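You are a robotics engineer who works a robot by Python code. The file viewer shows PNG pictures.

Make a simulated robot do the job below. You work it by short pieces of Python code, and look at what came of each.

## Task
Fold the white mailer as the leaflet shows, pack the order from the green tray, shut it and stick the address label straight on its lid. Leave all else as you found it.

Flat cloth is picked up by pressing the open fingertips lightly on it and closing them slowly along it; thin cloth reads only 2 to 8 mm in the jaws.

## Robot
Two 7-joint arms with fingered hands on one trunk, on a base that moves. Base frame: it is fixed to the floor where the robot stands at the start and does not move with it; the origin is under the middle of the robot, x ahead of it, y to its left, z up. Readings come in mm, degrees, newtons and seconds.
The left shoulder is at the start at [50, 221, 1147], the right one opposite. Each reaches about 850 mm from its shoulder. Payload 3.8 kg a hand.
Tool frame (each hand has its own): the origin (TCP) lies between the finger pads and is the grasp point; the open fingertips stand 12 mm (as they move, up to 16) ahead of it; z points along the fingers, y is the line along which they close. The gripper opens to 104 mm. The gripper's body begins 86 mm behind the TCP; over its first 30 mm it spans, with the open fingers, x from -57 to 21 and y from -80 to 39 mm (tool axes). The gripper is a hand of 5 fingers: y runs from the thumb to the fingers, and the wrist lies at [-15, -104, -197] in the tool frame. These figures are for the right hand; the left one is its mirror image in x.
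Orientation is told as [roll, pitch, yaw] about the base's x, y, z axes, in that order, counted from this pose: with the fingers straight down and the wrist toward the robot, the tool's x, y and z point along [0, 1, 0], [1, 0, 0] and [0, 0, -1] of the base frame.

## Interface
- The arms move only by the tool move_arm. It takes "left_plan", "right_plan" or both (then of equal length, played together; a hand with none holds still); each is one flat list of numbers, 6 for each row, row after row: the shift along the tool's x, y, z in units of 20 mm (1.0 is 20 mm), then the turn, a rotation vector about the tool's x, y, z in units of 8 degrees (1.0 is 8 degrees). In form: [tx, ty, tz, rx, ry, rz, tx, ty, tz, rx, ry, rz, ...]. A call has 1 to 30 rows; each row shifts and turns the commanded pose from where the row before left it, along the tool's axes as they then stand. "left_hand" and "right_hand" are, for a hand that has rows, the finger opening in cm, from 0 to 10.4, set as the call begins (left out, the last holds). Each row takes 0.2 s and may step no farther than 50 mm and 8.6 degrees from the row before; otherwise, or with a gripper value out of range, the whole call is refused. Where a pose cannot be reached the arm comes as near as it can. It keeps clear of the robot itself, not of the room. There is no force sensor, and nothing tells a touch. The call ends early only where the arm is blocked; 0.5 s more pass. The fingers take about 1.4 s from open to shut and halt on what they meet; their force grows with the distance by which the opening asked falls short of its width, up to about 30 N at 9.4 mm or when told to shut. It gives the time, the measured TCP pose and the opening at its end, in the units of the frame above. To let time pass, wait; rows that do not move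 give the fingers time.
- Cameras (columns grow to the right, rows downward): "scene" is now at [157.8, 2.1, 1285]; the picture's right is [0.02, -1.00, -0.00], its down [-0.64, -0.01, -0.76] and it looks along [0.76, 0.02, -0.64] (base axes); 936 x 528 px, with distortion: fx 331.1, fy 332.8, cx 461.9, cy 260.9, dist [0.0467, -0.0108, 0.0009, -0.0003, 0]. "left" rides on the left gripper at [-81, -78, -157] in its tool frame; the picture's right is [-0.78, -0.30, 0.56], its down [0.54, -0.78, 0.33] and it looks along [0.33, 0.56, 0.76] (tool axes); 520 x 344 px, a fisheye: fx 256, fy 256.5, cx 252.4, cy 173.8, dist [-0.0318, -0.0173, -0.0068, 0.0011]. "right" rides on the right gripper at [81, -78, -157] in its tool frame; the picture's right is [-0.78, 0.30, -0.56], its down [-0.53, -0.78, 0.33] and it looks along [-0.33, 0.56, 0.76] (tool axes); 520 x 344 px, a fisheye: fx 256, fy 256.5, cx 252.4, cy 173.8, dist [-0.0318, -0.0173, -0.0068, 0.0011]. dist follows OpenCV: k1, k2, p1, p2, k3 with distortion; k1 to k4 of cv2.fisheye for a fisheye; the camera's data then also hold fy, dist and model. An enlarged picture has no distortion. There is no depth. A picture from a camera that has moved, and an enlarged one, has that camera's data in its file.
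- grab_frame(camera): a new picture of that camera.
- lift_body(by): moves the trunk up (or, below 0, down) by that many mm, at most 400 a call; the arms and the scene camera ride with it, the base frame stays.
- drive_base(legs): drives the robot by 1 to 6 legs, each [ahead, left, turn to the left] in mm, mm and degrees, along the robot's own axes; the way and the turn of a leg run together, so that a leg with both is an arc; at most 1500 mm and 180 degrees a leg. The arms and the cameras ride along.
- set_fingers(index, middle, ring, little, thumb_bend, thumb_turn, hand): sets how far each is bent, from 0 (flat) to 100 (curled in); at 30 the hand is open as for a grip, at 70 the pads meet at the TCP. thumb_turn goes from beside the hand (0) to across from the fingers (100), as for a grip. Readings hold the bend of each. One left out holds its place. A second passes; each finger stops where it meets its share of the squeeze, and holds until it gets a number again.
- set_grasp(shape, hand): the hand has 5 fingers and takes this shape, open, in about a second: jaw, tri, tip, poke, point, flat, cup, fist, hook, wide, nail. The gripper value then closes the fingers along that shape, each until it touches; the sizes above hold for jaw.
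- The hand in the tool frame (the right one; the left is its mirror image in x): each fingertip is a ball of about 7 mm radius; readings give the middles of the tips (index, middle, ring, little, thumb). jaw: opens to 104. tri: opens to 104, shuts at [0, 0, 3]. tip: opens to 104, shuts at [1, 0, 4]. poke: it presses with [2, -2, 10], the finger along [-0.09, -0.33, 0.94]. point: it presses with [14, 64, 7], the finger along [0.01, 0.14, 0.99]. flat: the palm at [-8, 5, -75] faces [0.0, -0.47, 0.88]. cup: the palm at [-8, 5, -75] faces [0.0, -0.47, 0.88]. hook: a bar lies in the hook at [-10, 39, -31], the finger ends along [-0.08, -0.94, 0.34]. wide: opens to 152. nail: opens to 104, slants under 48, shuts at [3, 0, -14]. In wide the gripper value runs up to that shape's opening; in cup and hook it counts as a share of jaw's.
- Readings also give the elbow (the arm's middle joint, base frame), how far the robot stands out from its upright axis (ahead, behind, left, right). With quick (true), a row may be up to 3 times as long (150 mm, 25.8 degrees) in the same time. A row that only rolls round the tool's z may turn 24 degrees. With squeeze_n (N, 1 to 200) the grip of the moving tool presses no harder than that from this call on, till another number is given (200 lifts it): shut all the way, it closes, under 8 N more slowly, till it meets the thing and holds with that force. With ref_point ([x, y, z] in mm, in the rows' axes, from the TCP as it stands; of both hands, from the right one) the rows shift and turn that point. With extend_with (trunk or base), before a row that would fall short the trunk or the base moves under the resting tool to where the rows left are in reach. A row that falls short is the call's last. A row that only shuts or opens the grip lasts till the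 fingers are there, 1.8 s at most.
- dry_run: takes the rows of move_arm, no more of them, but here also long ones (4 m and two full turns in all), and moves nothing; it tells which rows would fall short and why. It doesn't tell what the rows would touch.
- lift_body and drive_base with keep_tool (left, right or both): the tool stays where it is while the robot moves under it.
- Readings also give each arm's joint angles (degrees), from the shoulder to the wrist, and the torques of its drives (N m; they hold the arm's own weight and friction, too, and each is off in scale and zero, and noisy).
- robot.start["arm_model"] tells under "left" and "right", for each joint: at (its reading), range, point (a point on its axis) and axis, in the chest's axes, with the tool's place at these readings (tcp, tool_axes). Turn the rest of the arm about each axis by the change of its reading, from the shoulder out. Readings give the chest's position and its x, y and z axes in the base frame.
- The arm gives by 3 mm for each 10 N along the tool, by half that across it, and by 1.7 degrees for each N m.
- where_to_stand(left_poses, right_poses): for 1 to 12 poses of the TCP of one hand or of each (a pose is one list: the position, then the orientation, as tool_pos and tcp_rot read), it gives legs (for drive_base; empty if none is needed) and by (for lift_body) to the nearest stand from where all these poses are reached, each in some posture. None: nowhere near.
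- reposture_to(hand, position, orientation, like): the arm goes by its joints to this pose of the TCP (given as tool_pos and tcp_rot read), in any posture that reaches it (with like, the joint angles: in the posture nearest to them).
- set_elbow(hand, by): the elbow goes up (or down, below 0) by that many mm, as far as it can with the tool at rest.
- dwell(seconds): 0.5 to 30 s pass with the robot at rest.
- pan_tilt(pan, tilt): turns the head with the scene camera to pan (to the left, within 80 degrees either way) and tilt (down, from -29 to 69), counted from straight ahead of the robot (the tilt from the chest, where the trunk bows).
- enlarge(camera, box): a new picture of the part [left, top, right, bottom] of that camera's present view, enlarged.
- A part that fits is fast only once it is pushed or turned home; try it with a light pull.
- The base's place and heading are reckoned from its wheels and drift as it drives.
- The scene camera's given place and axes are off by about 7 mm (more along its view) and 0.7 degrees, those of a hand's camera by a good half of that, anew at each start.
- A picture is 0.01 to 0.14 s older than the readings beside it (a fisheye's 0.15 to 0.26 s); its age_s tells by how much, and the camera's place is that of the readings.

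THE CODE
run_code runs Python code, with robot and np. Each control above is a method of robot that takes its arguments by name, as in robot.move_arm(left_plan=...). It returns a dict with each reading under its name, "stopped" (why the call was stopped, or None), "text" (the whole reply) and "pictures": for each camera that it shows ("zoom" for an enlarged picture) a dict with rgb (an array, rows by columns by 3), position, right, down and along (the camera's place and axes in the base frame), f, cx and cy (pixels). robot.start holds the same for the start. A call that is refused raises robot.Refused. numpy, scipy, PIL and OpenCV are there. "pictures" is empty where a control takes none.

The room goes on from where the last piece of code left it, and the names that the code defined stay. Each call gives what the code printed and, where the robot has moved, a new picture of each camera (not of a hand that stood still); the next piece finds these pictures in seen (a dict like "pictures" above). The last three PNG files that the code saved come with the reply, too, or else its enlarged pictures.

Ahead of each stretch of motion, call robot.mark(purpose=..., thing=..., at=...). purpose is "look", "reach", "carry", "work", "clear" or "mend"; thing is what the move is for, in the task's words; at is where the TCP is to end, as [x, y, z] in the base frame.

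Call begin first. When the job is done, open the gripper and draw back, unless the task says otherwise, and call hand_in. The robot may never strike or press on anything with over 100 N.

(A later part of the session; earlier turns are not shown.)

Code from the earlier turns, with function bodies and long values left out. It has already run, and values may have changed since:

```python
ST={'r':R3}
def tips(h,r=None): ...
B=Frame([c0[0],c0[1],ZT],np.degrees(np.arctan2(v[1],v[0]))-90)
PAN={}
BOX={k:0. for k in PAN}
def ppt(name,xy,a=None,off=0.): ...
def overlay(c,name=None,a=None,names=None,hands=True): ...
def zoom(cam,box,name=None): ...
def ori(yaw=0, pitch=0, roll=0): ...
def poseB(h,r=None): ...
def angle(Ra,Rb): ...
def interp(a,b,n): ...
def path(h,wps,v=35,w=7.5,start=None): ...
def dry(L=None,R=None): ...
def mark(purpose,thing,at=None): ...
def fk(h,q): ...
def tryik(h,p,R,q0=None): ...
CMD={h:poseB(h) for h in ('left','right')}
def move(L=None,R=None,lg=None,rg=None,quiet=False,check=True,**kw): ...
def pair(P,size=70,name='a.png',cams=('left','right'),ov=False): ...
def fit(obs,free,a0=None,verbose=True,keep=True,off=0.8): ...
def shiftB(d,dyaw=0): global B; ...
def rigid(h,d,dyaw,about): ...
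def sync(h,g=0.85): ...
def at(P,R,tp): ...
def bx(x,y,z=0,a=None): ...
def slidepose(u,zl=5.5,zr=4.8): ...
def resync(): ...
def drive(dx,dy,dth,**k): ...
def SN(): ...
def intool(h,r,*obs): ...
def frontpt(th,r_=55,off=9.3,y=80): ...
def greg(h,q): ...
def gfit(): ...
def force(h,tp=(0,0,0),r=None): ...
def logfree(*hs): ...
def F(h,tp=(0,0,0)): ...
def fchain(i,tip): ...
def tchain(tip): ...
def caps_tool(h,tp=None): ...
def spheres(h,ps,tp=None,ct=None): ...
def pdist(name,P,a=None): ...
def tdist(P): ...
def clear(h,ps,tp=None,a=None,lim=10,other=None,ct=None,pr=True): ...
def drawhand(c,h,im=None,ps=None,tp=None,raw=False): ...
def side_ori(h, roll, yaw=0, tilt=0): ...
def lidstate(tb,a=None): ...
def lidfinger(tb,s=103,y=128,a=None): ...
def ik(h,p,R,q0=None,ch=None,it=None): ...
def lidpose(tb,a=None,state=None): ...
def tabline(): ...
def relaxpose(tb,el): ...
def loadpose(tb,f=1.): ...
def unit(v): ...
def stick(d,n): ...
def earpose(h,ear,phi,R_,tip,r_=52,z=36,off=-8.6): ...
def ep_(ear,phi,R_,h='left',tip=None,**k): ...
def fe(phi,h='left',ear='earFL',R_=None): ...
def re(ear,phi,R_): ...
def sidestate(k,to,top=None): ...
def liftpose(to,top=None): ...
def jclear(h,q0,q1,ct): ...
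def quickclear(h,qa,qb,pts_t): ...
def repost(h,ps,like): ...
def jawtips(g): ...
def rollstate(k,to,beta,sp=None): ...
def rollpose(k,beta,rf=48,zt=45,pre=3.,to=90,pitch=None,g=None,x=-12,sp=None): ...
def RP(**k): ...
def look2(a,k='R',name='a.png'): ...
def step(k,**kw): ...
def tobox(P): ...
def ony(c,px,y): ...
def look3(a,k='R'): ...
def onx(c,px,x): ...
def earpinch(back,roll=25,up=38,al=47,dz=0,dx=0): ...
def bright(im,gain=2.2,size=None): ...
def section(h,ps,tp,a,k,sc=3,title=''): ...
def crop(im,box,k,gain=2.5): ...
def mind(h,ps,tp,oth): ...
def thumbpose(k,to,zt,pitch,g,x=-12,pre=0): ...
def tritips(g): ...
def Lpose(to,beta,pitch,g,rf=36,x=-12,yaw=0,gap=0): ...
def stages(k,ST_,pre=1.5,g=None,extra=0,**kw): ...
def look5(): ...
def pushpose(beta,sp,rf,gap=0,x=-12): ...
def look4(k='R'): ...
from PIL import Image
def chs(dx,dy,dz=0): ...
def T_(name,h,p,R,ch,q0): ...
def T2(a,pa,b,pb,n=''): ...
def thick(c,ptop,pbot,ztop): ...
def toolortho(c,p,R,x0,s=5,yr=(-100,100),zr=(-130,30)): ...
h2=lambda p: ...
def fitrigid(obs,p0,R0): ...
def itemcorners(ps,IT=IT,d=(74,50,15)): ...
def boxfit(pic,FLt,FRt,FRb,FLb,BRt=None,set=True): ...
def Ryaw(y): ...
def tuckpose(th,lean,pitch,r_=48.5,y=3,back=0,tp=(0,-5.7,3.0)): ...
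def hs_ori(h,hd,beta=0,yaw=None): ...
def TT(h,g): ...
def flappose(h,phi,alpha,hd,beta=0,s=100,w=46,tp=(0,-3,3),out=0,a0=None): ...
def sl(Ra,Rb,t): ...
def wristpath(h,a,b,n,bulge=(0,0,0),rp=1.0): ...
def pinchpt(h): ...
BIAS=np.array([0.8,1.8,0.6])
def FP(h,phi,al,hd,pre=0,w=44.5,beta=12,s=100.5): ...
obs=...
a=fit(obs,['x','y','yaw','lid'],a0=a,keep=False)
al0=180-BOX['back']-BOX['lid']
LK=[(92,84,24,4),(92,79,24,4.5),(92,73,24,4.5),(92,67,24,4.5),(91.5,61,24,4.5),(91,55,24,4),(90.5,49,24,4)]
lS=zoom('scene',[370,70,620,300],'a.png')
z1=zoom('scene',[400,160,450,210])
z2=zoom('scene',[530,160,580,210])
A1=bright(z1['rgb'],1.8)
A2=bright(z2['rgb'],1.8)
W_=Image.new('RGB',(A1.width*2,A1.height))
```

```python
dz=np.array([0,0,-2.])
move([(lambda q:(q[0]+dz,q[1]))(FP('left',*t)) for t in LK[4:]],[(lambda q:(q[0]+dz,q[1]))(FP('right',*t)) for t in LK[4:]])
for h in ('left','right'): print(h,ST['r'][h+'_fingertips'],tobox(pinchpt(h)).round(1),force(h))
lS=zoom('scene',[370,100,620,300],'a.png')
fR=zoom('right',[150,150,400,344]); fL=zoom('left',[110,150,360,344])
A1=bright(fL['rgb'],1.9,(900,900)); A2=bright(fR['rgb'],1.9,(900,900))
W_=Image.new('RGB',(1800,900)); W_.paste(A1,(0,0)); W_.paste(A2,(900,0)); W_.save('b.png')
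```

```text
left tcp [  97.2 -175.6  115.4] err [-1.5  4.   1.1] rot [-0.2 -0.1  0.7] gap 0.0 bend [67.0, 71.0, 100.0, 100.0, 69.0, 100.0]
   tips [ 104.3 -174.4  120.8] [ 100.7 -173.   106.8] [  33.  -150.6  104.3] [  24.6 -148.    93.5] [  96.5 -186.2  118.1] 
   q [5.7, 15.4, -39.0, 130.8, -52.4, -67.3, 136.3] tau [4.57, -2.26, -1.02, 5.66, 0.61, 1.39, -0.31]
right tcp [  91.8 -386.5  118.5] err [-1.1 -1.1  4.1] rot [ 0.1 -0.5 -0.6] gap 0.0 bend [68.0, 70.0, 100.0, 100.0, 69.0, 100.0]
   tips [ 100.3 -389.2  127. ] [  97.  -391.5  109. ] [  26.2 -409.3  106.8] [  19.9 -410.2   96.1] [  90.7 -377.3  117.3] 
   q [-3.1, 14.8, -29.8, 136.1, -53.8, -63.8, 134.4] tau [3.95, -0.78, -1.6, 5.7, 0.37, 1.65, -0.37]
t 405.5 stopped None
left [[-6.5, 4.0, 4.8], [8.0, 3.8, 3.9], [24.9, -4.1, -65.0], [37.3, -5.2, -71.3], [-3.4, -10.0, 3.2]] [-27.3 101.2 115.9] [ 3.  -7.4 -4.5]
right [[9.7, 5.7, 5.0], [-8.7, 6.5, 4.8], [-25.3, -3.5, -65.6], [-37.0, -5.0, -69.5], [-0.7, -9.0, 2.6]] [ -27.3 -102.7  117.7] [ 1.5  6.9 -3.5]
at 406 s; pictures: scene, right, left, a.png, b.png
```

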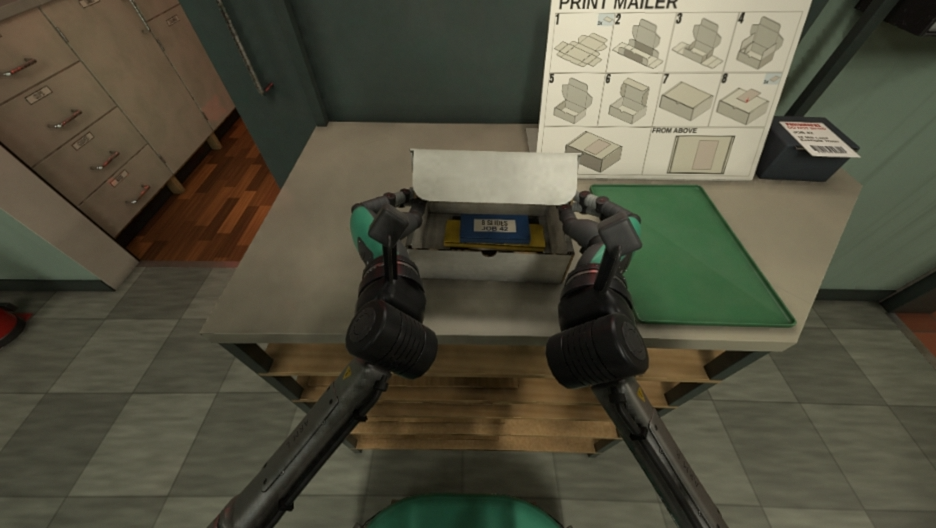

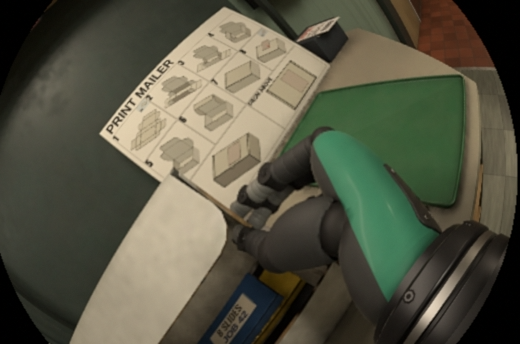

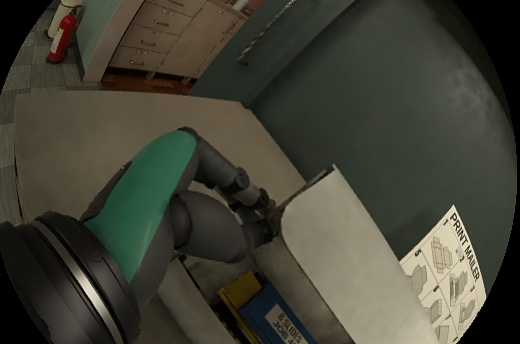

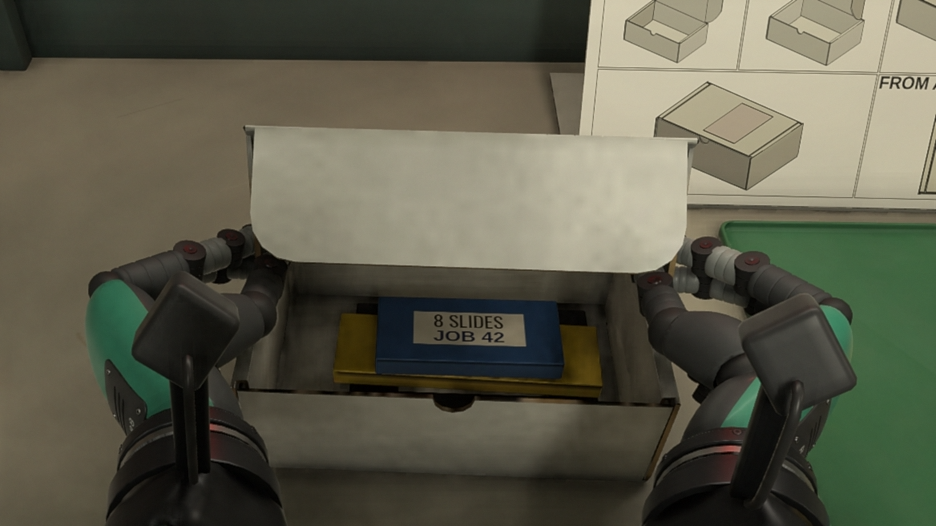

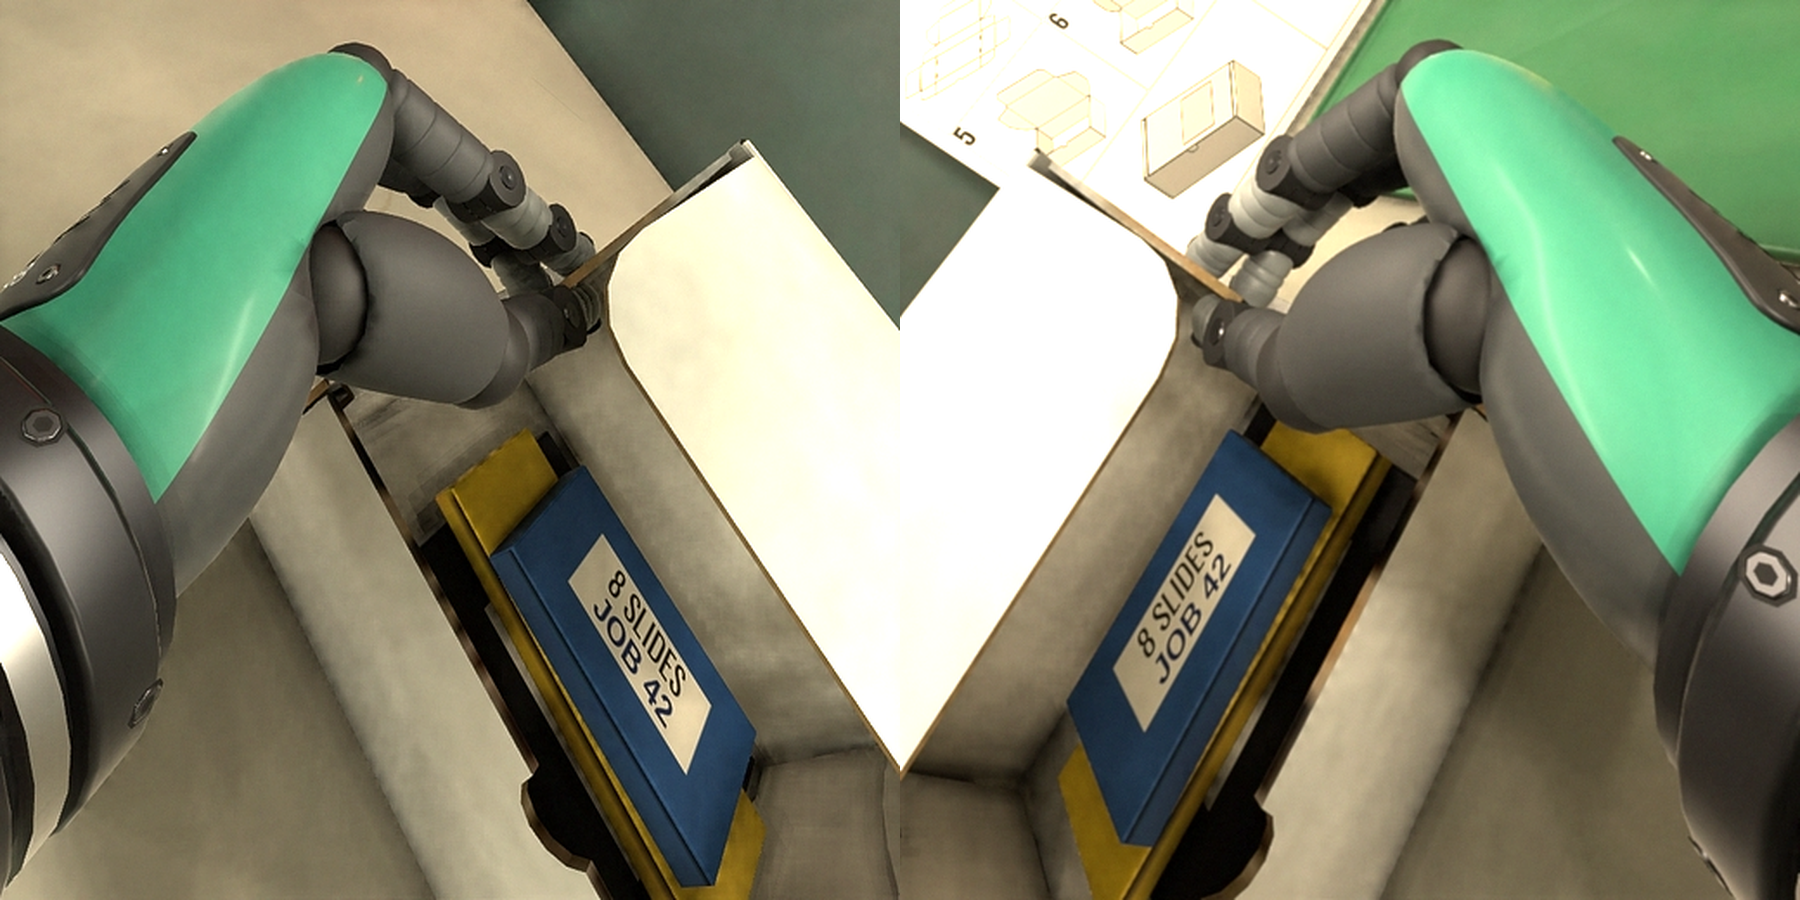

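```python
obs=[(lS,(244,126),'lid',(286,105.5),-1),(lS,(697,139),'lid',(286,-105.5),-1),(lS,(289,260),'tuck',(349,79),-1),(lS,(638,272),'tuck',(349,-79),-1),(lS,(233,385),'outL',(-74.5,183),-1),(lS,(681,402),'outR',(-74.5,-183),-1),(lS,(648,478),'outR',(-74.5,-114.5),-1)]
a=dict(BOX); a.update(lid=41)
fit(obs,['x','y','yaw','lid','tuck'],a0=a,keep=True); BOX.update(flapL=88,flapR=88)
def alpha(a=None): a=a or BOX; return 180-a['back']-a['lid']
def withal(al,**k): a=dict(BOX); a.update(lid=180-a['back']-al,**k); return a
def lidpush(al,s=130,y=68,off=8.2,yaw=-75,pitch=10,tp=(-9,5,4)):
    P=ppt('lid',(142+s,y),withal(al),-off); R=ori(yaw+BOX['yaw'],pitch)
    return (P-R@np.array(tp,float),R)
al0=alpha(); print(al0, ppt('lid',(272,0),None,-8)-ppt('lid',(272,0)))
p,R=poseB('left'); p=p-BIAS
e1_=(p+np.array([0,4.,0]),R)
e2_=(p+np.array([0,9.,0])-R[:,2]*42,R)
top=lidpush(al0,off=30); top=(top[0]+np.array([-12,6,12]),top[1])
PL1=[(p+np.array([0,1.,0]),R),e1_,e1_]+interp(e1_,e2_,3)
PL2=wristpath('left',e2_,top,14,bulge=(0,55,10))+[lidpush(al0,off=24),lidpush(al0,off=13)]
print(angle(e2_[1],top[1]))
q=np.array(ST['r']['left_joint angles'])
for i,ps in enumerate(PL1+PL2):
    q,e1,e2,Pj=ik('left',*ps,q); print(tobox(ps[0]).round(),q.round().astype(int),round(e1,1),end=' '); clear('left',ps,TT('left',24 if i<9 else 2),lim=16)
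print(dry(PL1+PL2))
```

```text
{'x': 123.3, 'y': -283.4, 'yaw': -0.7, 'lid': 38.5, 'tuck': 85.2} res [0.2 0.1 1.7 0.4 0.5 2.1 1.2]
52.19518610774571 [ 6.3 -0.1  4.9]
143.96938274428
[-28. 107. 115.] [  3  12 -37 130 -54 -64 134] 0.0    left flapL/index3 8, flapL/thumb3 9, flapL/middle3 9, flapL/thumb2 12, outL/little2 14, spL/little2 15, outL/little3 15, spL/little3 16
[-28. 110. 115.] [  1  10 -35 131 -54 -62 132] 0.0    left flapL/thumb3 6, flapL/thumb2 10, flapL/index3 11, flapL/middle3 12
[-28. 110. 115.] [  0   8 -34 131 -55 -60 131] 0.0    left flapL/thumb3 6, flapL/thumb2 10, flapL/index3 11, flapL/middle3 12
[-41. 117. 118.] [ -4   8 -33 134 -55 -59 130] 0.0    left flapL/thumb3 2
[-53. 124. 121.] [ -7   9 -33 137 -56 -58 129] 0.0    left flapL/thumb3 8
[-66. 131. 123.] [-10   9 -32 140 -56 -57 128] 0.0    left 
[-45. 126. 148.] [ -3  14 -29 140 -43 -56 117] 0.0    left tuck/thumb3 7, tuck/thumb2 11, flapL/thumb3 11
[-29. 118. 169.] [  4  20 -26 140 -29 -55 108] 0.0    left tuck/thumb3 -5, tuck/thumb2 4, flapL/thumb3 9, lid/index3 15, flapL/index3 15
[-15. 109. 186.] [ 12  27 -25 139 -16 -53 101] 0.0    left tuck/thumb3 -6, lid/thumb3 5, tuck/thumb2 8, flapL/thumb3 9, lid/middle3 14, flapL/middle3 14, lid/index3 15
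[ -5.  99. 199.] [ 20  34 -26 137  -3 -50  94] 0.0    left lid/thumb3 3, tuck/thumb3 3, flapL/thumb3 11, lid/thumb2 12, lid/middle3 12, flapL/middle3 13, tuck/thumb2 13, tuck/middle3 13
[  1.  89. 209.] [ 28  40 -28 134   9 -47  87] 0.0    left lid/thumb3 13, tuck/thumb3 13
[  5.  79. 216.] [ 36  46 -32 130  22 -42  78] 0.0    left 
[  7.  72. 219.] [ 46  50 -37 127  37 -38  66] 0.0    left 
[  8.  66. 221.] [ 54  52 -42 122  53 -37  49] 0.0    left 
[  7.  62. 220.] [ 59  51 -44 118  68 -39  30] 0.0    left 
[  6.  61. 218.] [ 63  48 -45 113  80 -46  14] 0.0    left 
[  6.  62. 215.] [ 67  45 -45 108  87 -53   1] 0.0    left 
[  7.  67. 211.] [ 71  42 -46 102  92 -61 -10] 0.0    left 
[  9.  73. 208.] [ 75  39 -48  96  95 -69 -20] 0.0    left 
[ 14.  82. 206.] [ 80  36 -51  90  97 -76 -29] 0.0    left 
[ 21.  76. 190.] [ 79  35 -52  89  97 -75 -30] 0.0    left 
[ 12.  76. 183.] [ 78  37 -53  91  97 -73 -29] 0.0    left lid/index3 6, lid/thumb3 7, tuck/index3 12, lid/index2 14, tuck/thumb3 14, tuck/index2 15
every row is in reach
left fingertips at the last pose, as now bent (base frame): [[638.0, 737.0, 1031.0], [652.0, 735.0, 1032.0], [672.0, 752.0, 1098.0], [684.0, 753.0, 1104.0], [644.0, 751.0, 1030.0]]
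at 406 s; pictures: scene
```

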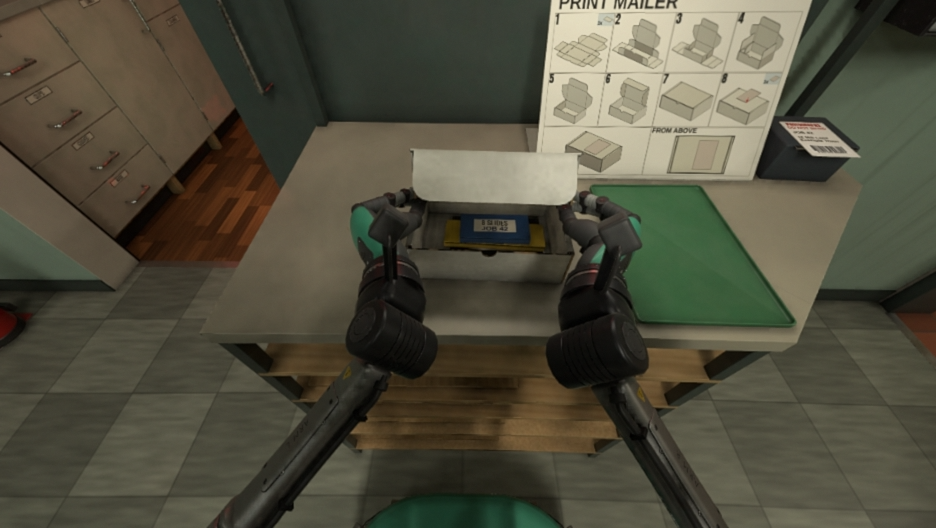

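```python
def lidpush(al,s=130,y=66,off=8.2,yaw=-70,pitch=6,tp=(-9,5,4)):
    P=ppt('lid',(142+s,y),withal(al),-off); R=ori(yaw+BOX['yaw'],pitch)
    return (P-R@np.array(tp,float),R)
from scipy.interpolate import CubicSpline
def curve(pts,Ra,Rb,n,rp=1.0):
    pts=np.array(pts,float); d=np.r_[0,np.cumsum(np.linalg.norm(np.diff(pts,axis=0),axis=1))]; cs_=CubicSpline(d/d[-1],pts,bc_type='natural')
    return [(cs_(i/n),sl(Ra,Rb,(i/n)**rp)) for i in range(1,n+1)]
e1_=(p+np.array([0,3.5,0]),R)
PL1=[(p+np.array([0,1.,0]),R),e1_,e1_,(p+np.array([-12,4,1.]),R),(p+np.array([-24,6,2.]),R),(p+np.array([-34,18,4.]),R)]
e2_=PL1[-1]
fin=lidpush(al0,off=13)
PL2=curve([e2_[0],bx(-52,158,140),bx(-25,160,185),bx(5,125,215),bx(20,88,208),lidpush(al0,off=24)[0]],R,fin[1],17)+[fin]
q=np.array(ST['r']['left_joint angles'])
for i,ps in enumerate(PL1+PL2):
    q,e1,e2,Pj=ik('left',*ps,q); print(tobox(ps[0]).round(),q.round().astype(int),round(e1,1),end=' '); clear('left',ps,TT('left',24 if i<9 else 2),lim=16)
print(dry(PL1+PL2))
```

```text
[-28. 107. 115.] [  3  12 -37 130 -54 -64 134] 0.0    left flapL/index3 8, flapL/thumb3 9, flapL/middle3 9, flapL/thumb2 12, outL/little2 14, spL/little2 15, outL/little3 15, spL/little3 16
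[-28. 109. 115.] [  1  10 -35 131 -55 -62 132] 0.0    left flapL/thumb3 7, flapL/thumb2 10, flapL/index3 11, flapL/middle3 12, outL/little2 16
[-28. 109. 115.] [  0   8 -34 131 -55 -60 131] 0.0    left flapL/thumb3 7, flapL/thumb2 10, flapL/index3 11, flapL/middle3 12, outL/little2 16
[-40. 110. 116.] [ -3   8 -35 133 -57 -59 131] 0.0    left flapL/thumb3 9, flapL/index3 11, flapL/middle3 12
[-52. 111. 117.] [ -6   8 -35 135 -58 -59 130] 0.0    left flapL/index3 12, flapL/thumb3 13
[-63. 123. 119.] [ -9   8 -33 138 -57 -57 129] 0.0    left 
[-60. 135. 124.] [ -9  15 -28 141 -47 -53 122] 0.0    left 
[-57. 146. 130.] [ -8  23 -23 143 -36 -49 116] 0.0    left 
[-54. 155. 137.] [ -7  32 -18 143 -25 -45 112] 1.7    left 
[-49. 161. 146.] [ -4  41 -14 143 -14 -42 108] 1.0    left 
[-43. 164. 156.] [ -1  51 -11 142  -3 -39 105] 0.0    left 
[-36. 164. 168.] [  5  61 -12 140   7 -34 101] 0.0    left 
[-29. 162. 179.] [ 15  69 -17 137  18 -29  95] 0.0    left 
[-22. 158. 189.] [ 29  73 -27 133  35 -25  80] 0.0    left 
[-15. 152. 199.] [ 41  72 -34 129  56 -26  57] 0.0    left 
[ -8. 144. 206.] [ 49  68 -37 124  72 -32  37] 0.0    left 
[ -1. 135. 212.] [ 55  62 -38 119  81 -40  22] 0.0    left 
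[  5. 125. 215.] [ 60  57 -40 114  85 -48  12] 0.0    left 
[ 11. 113. 216.] [ 66  51 -42 109  88 -55   4] 0.0    left 
[ 16. 101. 214.] [ 71  46 -45 103  89 -61  -3] 0.0    left 
[ 20.  90. 209.] [ 75  41 -48  98  90 -67 -10] 0.0    left 
[ 21.  81. 201.] [ 78  38 -51  94  91 -72 -16] 0.0    left 
[ 20.  74. 190.] [ 81  34 -55  90  92 -75 -22] 0.0    left 
[ 12.  74. 184.] [ 81  36 -56  93  92 -74 -21] 0.0    left lid/index3 6, lid/thumb3 7, tuck/index3 12, tuck/thumb3 13, lid/index2 15, tuck/index2 15
every row is in reach
left fingertips at the last pose, as now bent (base frame): [[637.0, 736.0, 1031.0], [651.0, 735.0, 1032.0], [669.0, 749.0, 1100.0], [681.0, 750.0, 1106.0], [642.0, 750.0, 1032.0]]
at 406 s; pictures: scene
```

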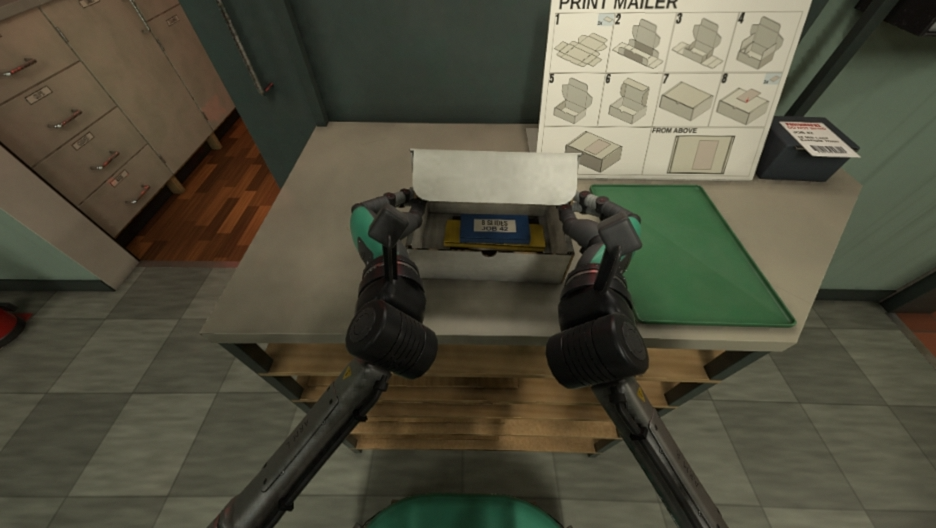

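```python
pr,Rr_=CMD['right']
PRh=[(pr+np.array([0,-2.,-0.5]),Rr_),(pr+np.array([0,-4.,-1]),Rr_)]+[(pr+np.array([0,-4.5,-1.5]),Rr_)]*(len(PL1)-2)
mark('clear','left side flap of the lid',PL1[-1][0])
move(PL1,PRh,lg=2.6)
print(force('right'),tobox(pinchpt('right')).round(1))
lS=zoom('scene',[370,100,620,300],'a.png')
fL=zoom('left',[170,120,400,344]); bright(fL['rgb'],1.9,(900,900)).save('b.png')
```

```text
left tcp [  62.7 -159.7  120.9] err [ 0.3 -0.3  2.1] rot [ 0.  -0.1  0. ] gap 27.3 bend [60.0, 60.0, 96.0, 97.0, 59.0, 100.0]
   tips [  76.9 -143.3  128.2] [  73.2 -142.6  112.7] [   4.7 -139.9  108.8] [  -3.8 -138.2   97.6] [  56.6 -179.7  120.8] 
   q [-0.5, 20.3, -38.8, 138.2, -54.1, -68.1, 137.3] tau [3.82, 0.24, 2.13, 8.18, -1.02, 0.73, 0.06]
right tcp [  93.5 -389.   117.1] err [0.5 0.9 4.2] rot [ 0.1 -0.3 -0.1] gap 0.0 bend [69.0, 71.0, 100.0, 100.0, 69.0, 100.0]
   tips [ 101.7 -391.6  125.1] [  95.2 -393.8  107.8] [  28.1 -412.3  105.6] [  21.8 -413.3   95. ] [  92.8 -379.4  116.5] 
   q [-3.1, 16.2, -29.3, 136.2, -52.6, -63.7, 135.0] tau [3.56, -1.15, -0.15, 5.73, -0.01, 0.65, -0.41]
t 407.3 stopped None
[-1.4  2.6 -4.5] [ -26.5 -103.   116.5]
at 407 s; pictures: scene, right, left, a.png, b.png
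```

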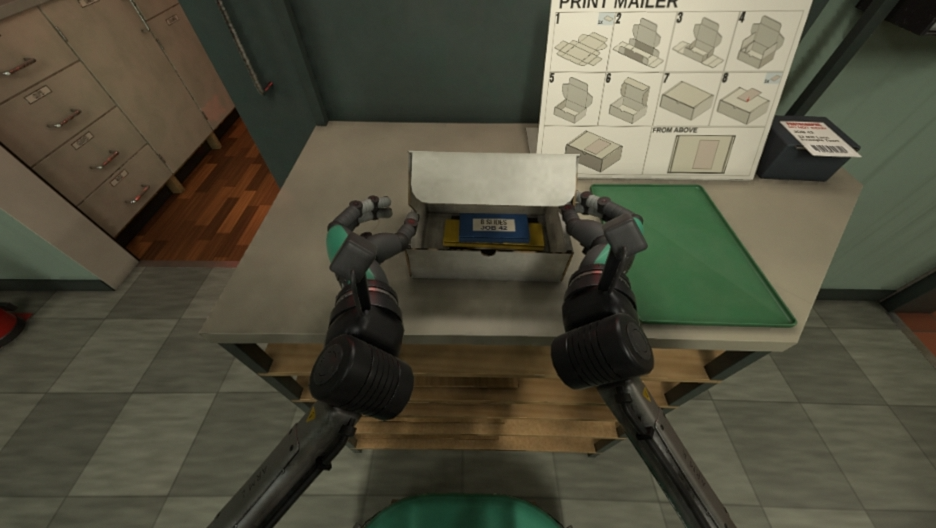

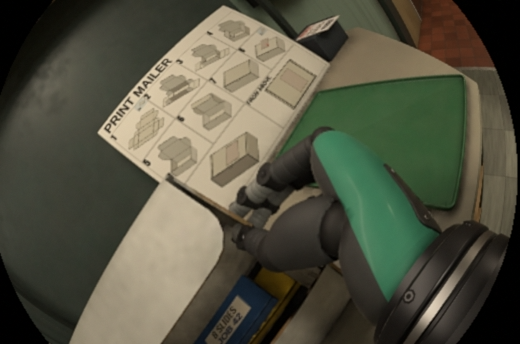

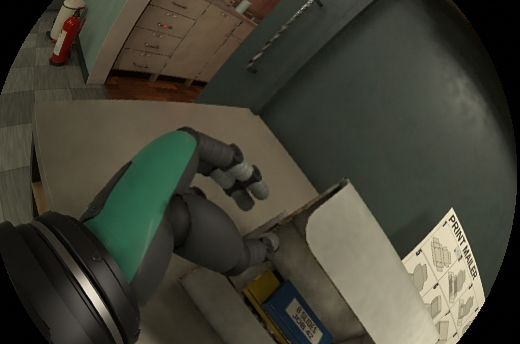

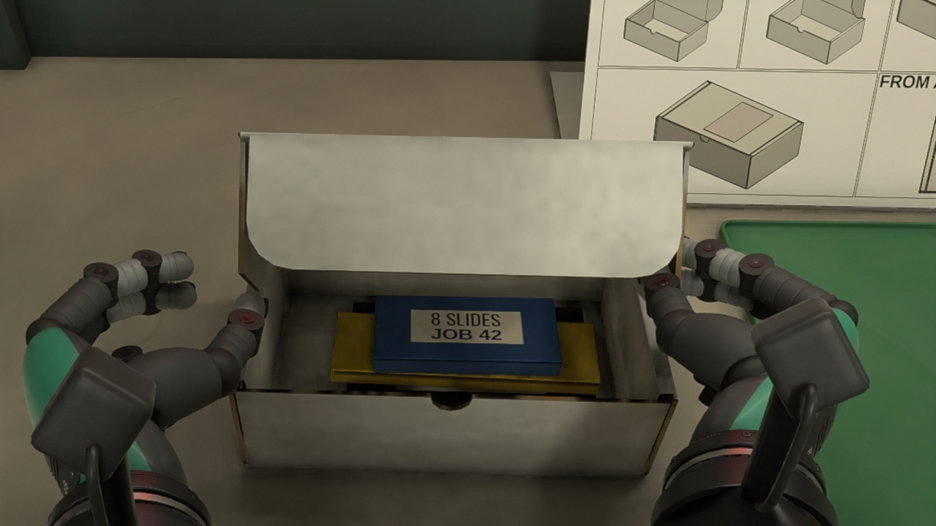

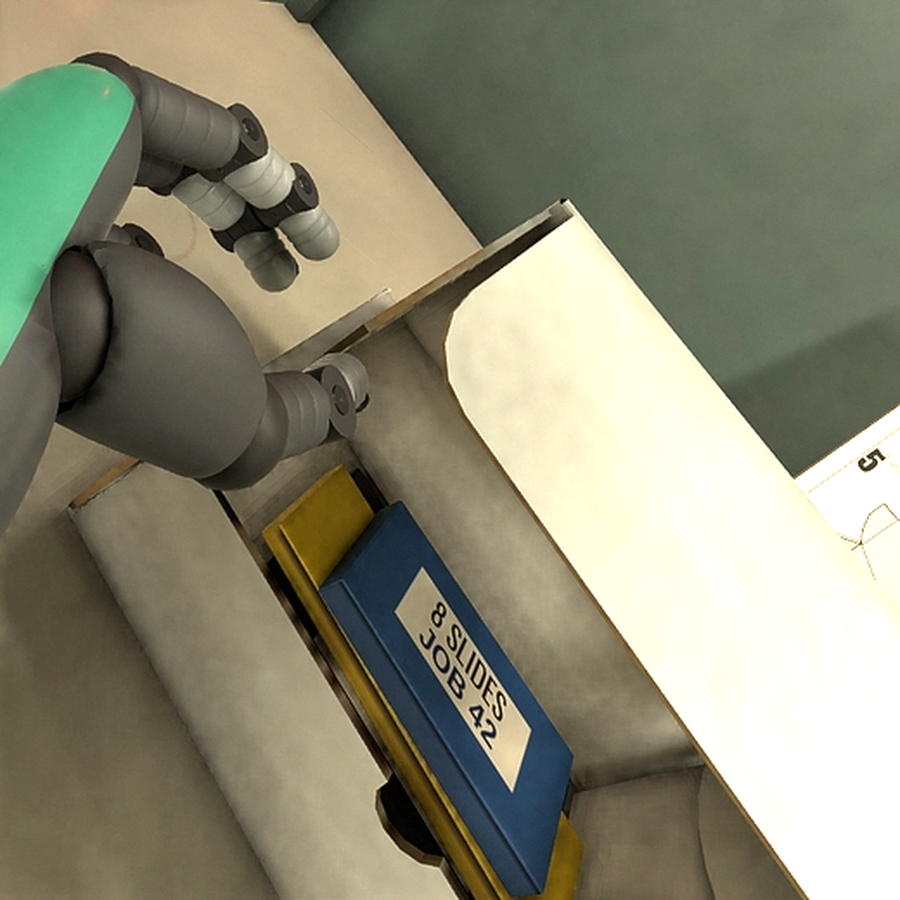

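```python
obs=[(lS,(238,132),'lid',(286,105.5),-1),(lS,(693,142),'lid',(286,-105.5),-1),(lS,(284,268),'tuck',(349,79),-1),(lS,(634,277),'tuck',(349,-79),-1),(lS,(229,390),'outL',(-74.5,183),-1),(lS,(677,399),'outR',(-74.5,-183),-1),(lS,(645,474),'outR',(-74.5,-114.5),-1),(lS,(245,465),'outL',(-74.5,114.5),-1)]
fit(obs,['x','y','yaw','lid','tuck'],keep=True); al0=alpha(); print(al0)
fin=lidpush(al0,off=12); R=CMD['left'][1]
PL2=curve([CMD['left'][0],bx(-50,158,140),bx(-25,160,185),bx(3,125,213),bx(17,88,205),lidpush(al0,off=24)[0]],R,fin[1],17)+[fin]
for ps in PL2[-4:]: clear('left',ps,TT('left',2),lim=16)
mark('reach','lid of the mailer',fin[0])
move(L=PL2,lg=0)
print(ST['r']['left_fingertips'],force('left'),force('right'))
lS=zoom('scene',[370,80,620,300],'a.png')
```

```text
{'x': 123.0, 'y': -280.9, 'yaw': 0.2, 'lid': 39.5, 'tuck': 85.4} res [0.7 0.5 2.1 0.5 1.2 1.5 1.7 0.6]
51.16326140649297
   left 
   left 
   left 
   left lid/index3 5, lid/thumb3 6, tuck/index3 11, tuck/thumb3 12, lid/index2 14, tuck/index2 15, tuck/thumb2 15, lid/thumb2 15
left tcp [ 131.5 -206.1  183.2] err [0.  0.7 1.5] rot [ 0.1 -0.2  0. ] gap 0.0 bend [71.0, 72.0, 100.0, 100.0, 71.0, 100.0]
   tips [ 123.9 -211.   181. ] [ 140.9 -205.4  180.9] [ 150.9 -187.   247.5] [ 161.5 -181.1  252. ] [ 129.8 -202.6  181.5] 
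   q [83.5, 39.4, -59.7, 95.2, 94.5, -70.9, -20.1] tau [14.94, 0.95, 7.77, 2.57, 0.28, 0.74, 0.05]
t 411.4 stopped None
[[-8.9, 1.7, 2.4], [9.0, 2.4, 2.6], [25.0, -4.4, -65.0], [37.0, -5.8, -69.7], [-0.4, -4.0, 1.3]] [-0.2 -0.  -0. ] [-1.9  2.2 -2.6]
at 411 s; pictures: scene, left, a.png
```

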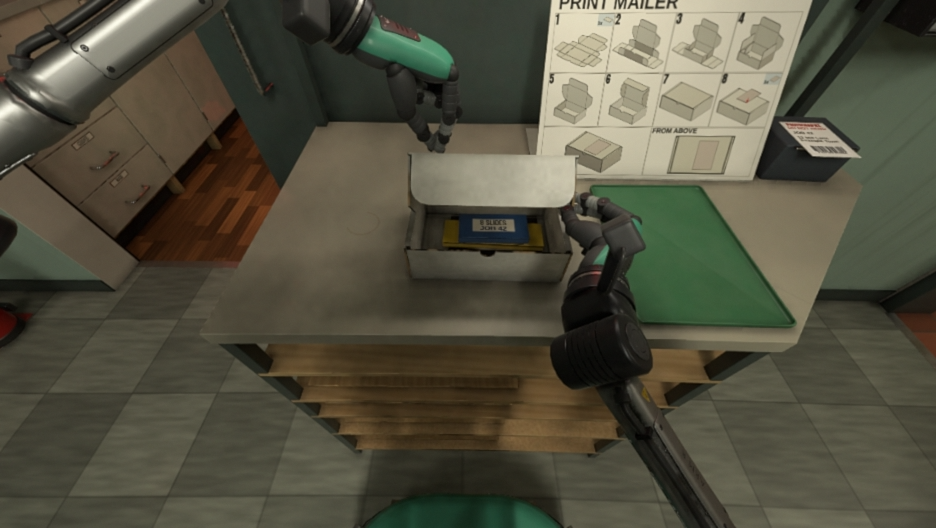

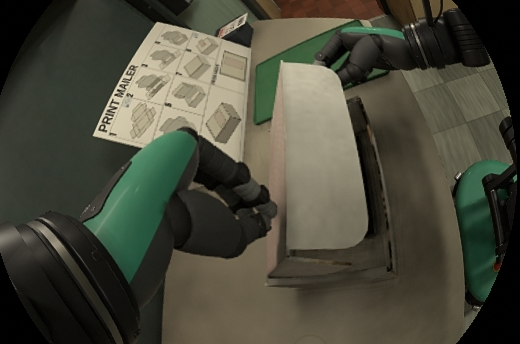

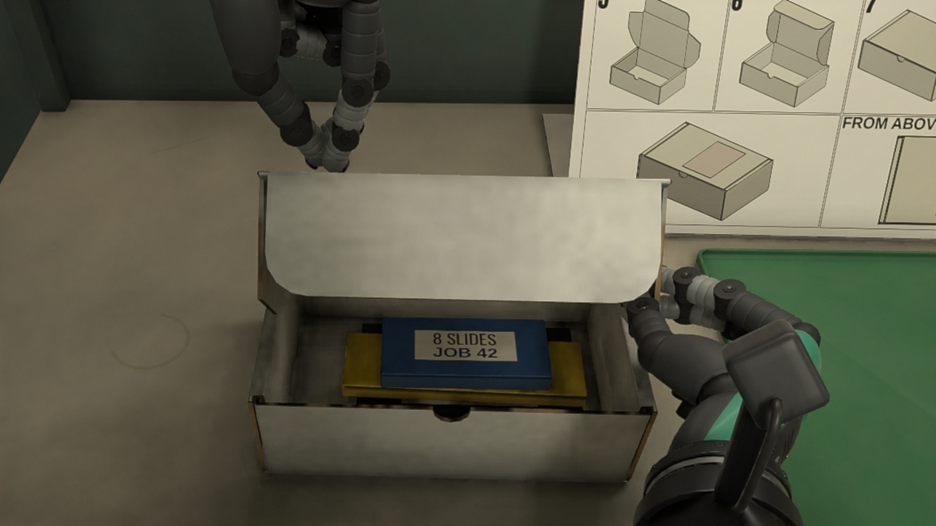

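```python
fL=zoom('left',[235,170,415,320]); bright(fL['rgb'],1.9,(1000,1000)).save('b.png')
def lidpush(al,s=130,y=66,off=8.2,yaw=-70,pitch=6,tp=(-8.9,1.7,2.4)):
    P=ppt('lid',(142+s,y),withal(al),-off); R=ori(yaw+BOX['yaw'],pitch)
    return (P-R@np.array(tp,float)-np.array([0,0.7,1.2]),R)
def guide(al,th,r_=49,y=-35,off=8.2,hd=24,beta=0,tp=(-9,2.4,2.6)):
    P=ppt('tuck',(286+r_,y),withal(al,tuck=th),-off); R=hs_ori('right',hd,beta)
    return (P-R@np.array(tp,float)-BIAS,R)
t=B.frm(tips('left')); print(tobox(t[0]), tobox(lidpush(al0)[0]), tobox(CMD['left'][0]))
p,R=poseB('right'); p=p-BIAS
e1_=(p+np.array([0,-1.5,0]),R)
PR1=[(p+np.array([0,0.,-1]),R),e1_,e1_,(p+np.array([-12,-2,0.]),R),(p+np.array([-25,-3,0.]),R),(p+np.array([-45,-4,-2.]),R),(p+np.array([-68,0,-5.]),R)]
g1=guide(28,85,off=16)
PR2=path('right',[(bx(-106,-75,110),sl(R,g1[1],.5)),g1],v=16,start=PR1[-1])
q=np.array(ST['r']['right_joint angles'])
for i,ps in enumerate(PR1+PR2):
    q,e1,e2,Pj=ik('right',*ps,q); print(tobox(ps[0]).round(),q.round().astype(int),round(e1,1),end=' '); clear('right',ps,TT('right',24 if i<9 else 2),lim=12,a=withal(al0 if i<7 else al0-(al0-28)*(i-6)/len(PR2)))
for th in (95,105): ps=guide(28,th); print(tobox(ps[0]).round(1),end=' '); clear('right',ps,TT('right',0),a=withal(28,tuck=th),lim=20)
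print(dry(R=PR1+PR2))
```

```text
[  1.1  70.  181. ] [  6.9  70.2 176.9] [  8.8  74.1 181.7]
[ -32. -111.  114.] [ -6  13 -28 136 -53 -61 133] 0.0    right flapR/thumb3 5, flapR/thumb2 10
[ -32. -113.  115.] [ -7  11 -26 136 -54 -59 131] 0.0    right flapR/thumb3 4, flapR/thumb2 9
[ -32. -113.  115.] [ -8   9 -26 136 -54 -57 130] 0.0    right flapR/thumb3 4, flapR/thumb2 9
[ -44. -113.  115.] [-11   8 -26 138 -56 -56 130] 0.0    right flapR/thumb3 6
[ -57. -114.  115.] [-14   8 -26 140 -57 -55 130] 0.0    right 
[ -77. -115.  113.] [-19   8 -27 143 -61 -53 132] 0.0    right 
[-100. -111.  110.] [-23  10 -31 143 -70 -54 139] 4.9    right 
[-102.  -99.  110.] [-24  10 -32 143 -71 -53 140] 1.2    right 
[-104.  -87.  110.] [-24   8 -33 142 -75 -51 143] 0.0    right 
[-106.  -75.  110.] [-24   8 -35 140 -80 -50 147] 0.0    right tuck/index3 10
[-103.  -62.  111.] [-23   7 -37 138 -83 -50 151] 0.0    right tuck/middle3 6, tuck/middle2 9, tuck/index3 10
[-100.  -49.  112.] [-20   7 -39 135 -85 -51 154] 0.0    right tuck/middle3 3, tuck/middle2 6
[-97. -36. 113.] [-18   7 -41 132 -88 -53 157] 0.0    right tuck/middle3 6, tuck/middle2 8
[-83.7 -35.7 103.6]    right tuck/middle3 -2, tuck/middle2 0, tuck/index3 5, tuck/thumb3 7, tuck/index2 9, tuck/middle1 13, tuck/ring1 15, tuck/ring2 16, front/middle2 18
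[-76.  -35.7  99.6]    right tuck/middle3 -2, tuck/middle2 1, tuck/index3 2, tuck/thumb3 6, tuck/index2 7, front/ring1 11, front/ring2 12, front/middle2 13, front/middle3 14
right hand would fall short: row 7 (row 7: joint 4 at its end (1 is at the shoulder); short by 13.0 mm and 0.0 degrees; another posture of the arm reaches the last pose; with extend_with the robot looks for a place from which the rows are in reach)
right fingertips at the last pose, as now bent (base frame): [[505.0, 680.0, 975.0], [505.0, 680.0, 958.0], [435.0, 687.0, 941.0], [431.0, 688.0, 929.0], [504.0, 694.0, 967.0]]
at 411 s; pictures: scene, b.png
```

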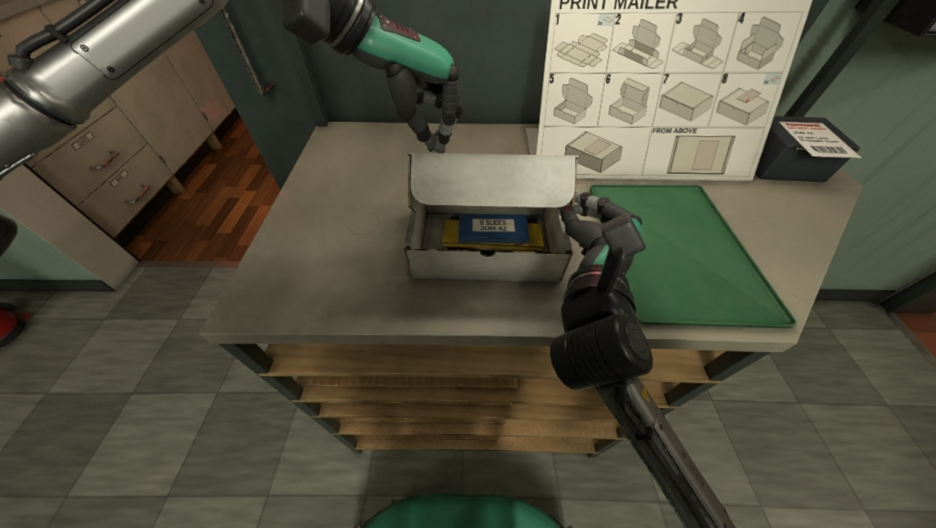

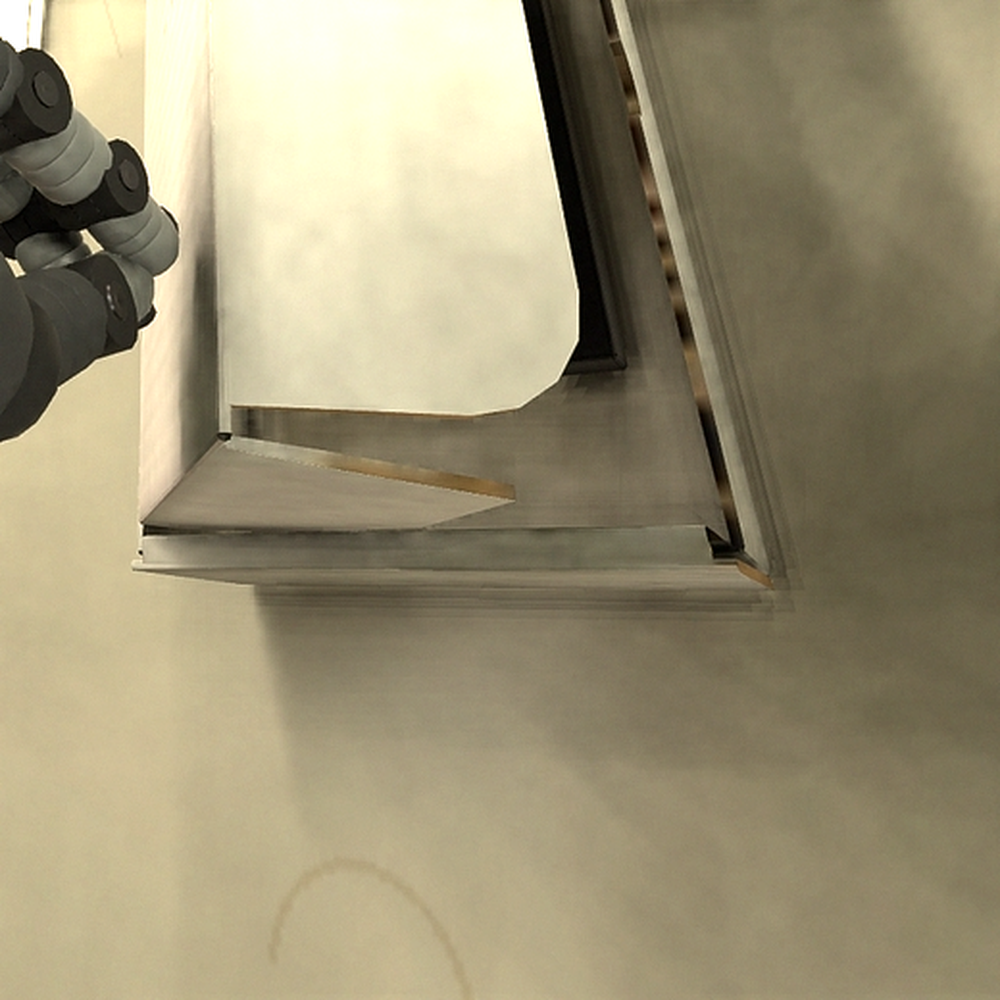

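```python
HD=13
def gd(al,th,**k): return guide(al,th,y=-22,hd=HD,**k)
g1=gd(28,85,off=17)
Rm=lambda t: sl(R,g1[1],t)
PR1=[(p+np.array([0,0.,-1]),R),e1_,e1_,(p+np.array([-12,-1.5,0.]),R),(p+np.array([-26,0,-1.]),Rm(.1)),(p+np.array([-40,10,-3.]),Rm(.3)),(p+np.array([-54,28,-5.]),Rm(.5))]
PR2=curve([PR1[-1][0],bx(-104,-58,108),bx(-110,-36,110),g1[0]],Rm(.5),g1[1],7)
als=[al0,49,45,40,35,31,28]; ss=[130,129,127.5,126,125,124.5,124]
q=np.array(ST['r']['right_joint angles'])
for i,ps in enumerate(PR1+PR2):
    q,e1,e2,Pj=ik('right',*ps,q); print(tobox(ps[0]).round(),q.round().astype(int),round(e1,1),end=' '); clear('right',ps,TT('right',24 if i<9 else 2),lim=12,a=withal(al0 if i<7 else als[i-7]))
PLa=interp(CMD['left'],lidpush(al0,off=7.5),2); PLa+=[PLa[-1]]*5
PLb=[lidpush(a_,s_,off=7) for a_,s_ in zip(als,ss)]
print(dry(PLa+PLb,PR1+PR2))
```

```text
[ -32. -111.  114.] [ -6  13 -28 136 -53 -61 133] 0.0    right flapR/thumb3 5, flapR/thumb2 10
[ -32. -113.  115.] [ -7  11 -26 136 -54 -59 131] 0.0    right flapR/thumb3 4, flapR/thumb2 9
[ -32. -113.  115.] [ -8   9 -26 136 -54 -57 130] 0.0    right flapR/thumb3 4, flapR/thumb2 9
[ -44. -113.  115.] [-11   8 -26 138 -56 -56 130] 0.0    right flapR/thumb3 7
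[ -58. -111.  114.] [-15   7 -27 139 -61 -54 133] 0.0    right 
[ -72. -101.  112.] [-17   6 -30 138 -71 -54 140] 0.0    right 
[-86. -83. 110.] [-18   5 -36 136 -80 -56 147] 0.0    right 
[-92. -75. 109.] [-18   6 -38 135 -84 -58 150] 0.0    right 
[-98. -67. 108.] [-17   6 -40 134 -87 -61 152] 0.0    right 
[-104.  -58.  108.] [-16   7 -43 132 -89 -64 154] 0.0    right 
[-109.  -48.  109.] [-14   7 -46 131 -91 -67 156] 0.0    right 
[-110.  -38.  110.] [-12   7 -49 129 -92 -70 157] 0.0    right 
[-106.  -29.  112.] [ -9   6 -50 126 -92 -73 158] 0.0    right tuck/middle3 10
[-98. -22. 114.] [ -6   5 -51 124 -92 -74 158] 0.0    right tuck/middle3 7
every row is in reach
left fingertips at the last pose, as now bent (base frame): [[599.0, 751.0, 984.0], [617.0, 750.0, 984.0], [634.0, 763.0, 1051.0], [646.0, 765.0, 1056.0], [609.0, 757.0, 984.0]]
right fingertips at the last pose, as now bent (base frame): [[509.0, 692.0, 976.0], [508.0, 692.0, 959.0], [441.0, 712.0, 942.0], [437.0, 714.0, 930.0], [510.0, 706.0, 968.0]]
at 411 s; pictures: scene
```

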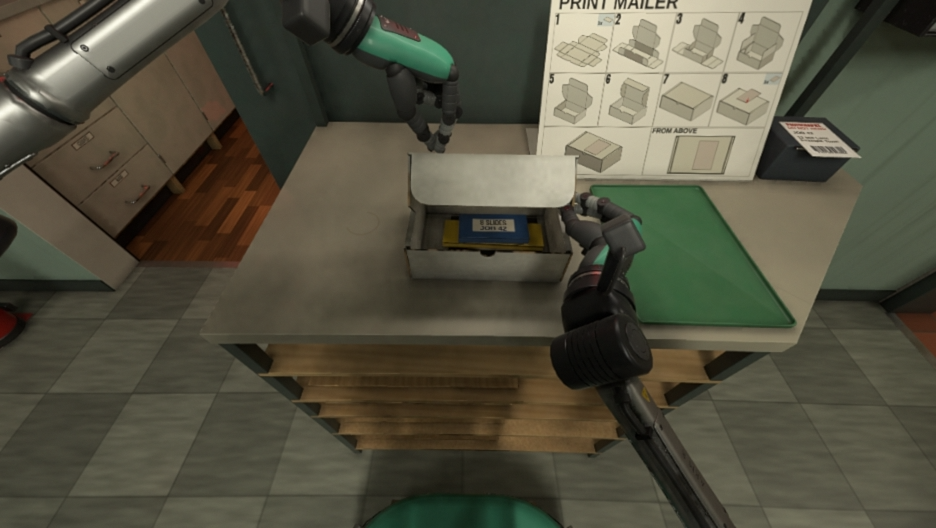

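```python
mark('clear','right side flap of the lid',PR1[-1][0])
move(PLa,PR1,rg=2.6)
print(force('left'),force('right'))
lS=zoom('scene',[370,80,620,300],'a.png')
```

```text
left tcp [ 128.9 -208.8  176.3] err [-0.2  2.  -0.2] rot [-0.2  0.   0.2] gap 0.0 bend [71.0, 72.0, 100.0, 100.0, 71.0, 100.0]
   tips [ 121.2 -213.7  174.1] [ 138.3 -208.2  174. ] [ 148.5 -189.4  240.4] [ 159.1 -183.4  244.9] [ 127.2 -205.3  174.6] 
   q [83.0, 39.2, -60.0, 95.8, 93.9, -70.3, -19.5] tau [13.94, 0.46, 7.36, 2.7, 0.28, 0.57, 0.13]
right tcp [  39.1 -362.3  113.3] err [1.6 1.8 3.2] rot [-0.1  0.  -0.1] gap 25.6 bend [60.0, 60.0, 95.0, 96.0, 60.0, 100.0]
   tips [  50.2 -379.9  122.4] [  47.9 -380.6  105.6] [ -17.9 -372.9   94. ] [ -25.7 -374.4   83.8] [  35.6 -340.2  112.5] 
   q [-11.3, 13.6, -39.8, 136.2, -76.1, -66.1, 148.6] tau [3.33, -1.45, 0.49, 6.9, -0.98, 0.81, -0.05]
t 413.3 stopped None
[-0.6 -0.4 -1.4] [ 0.9  0.4 -0.2]
at 413 s; pictures: scene, right, left, a.png
```

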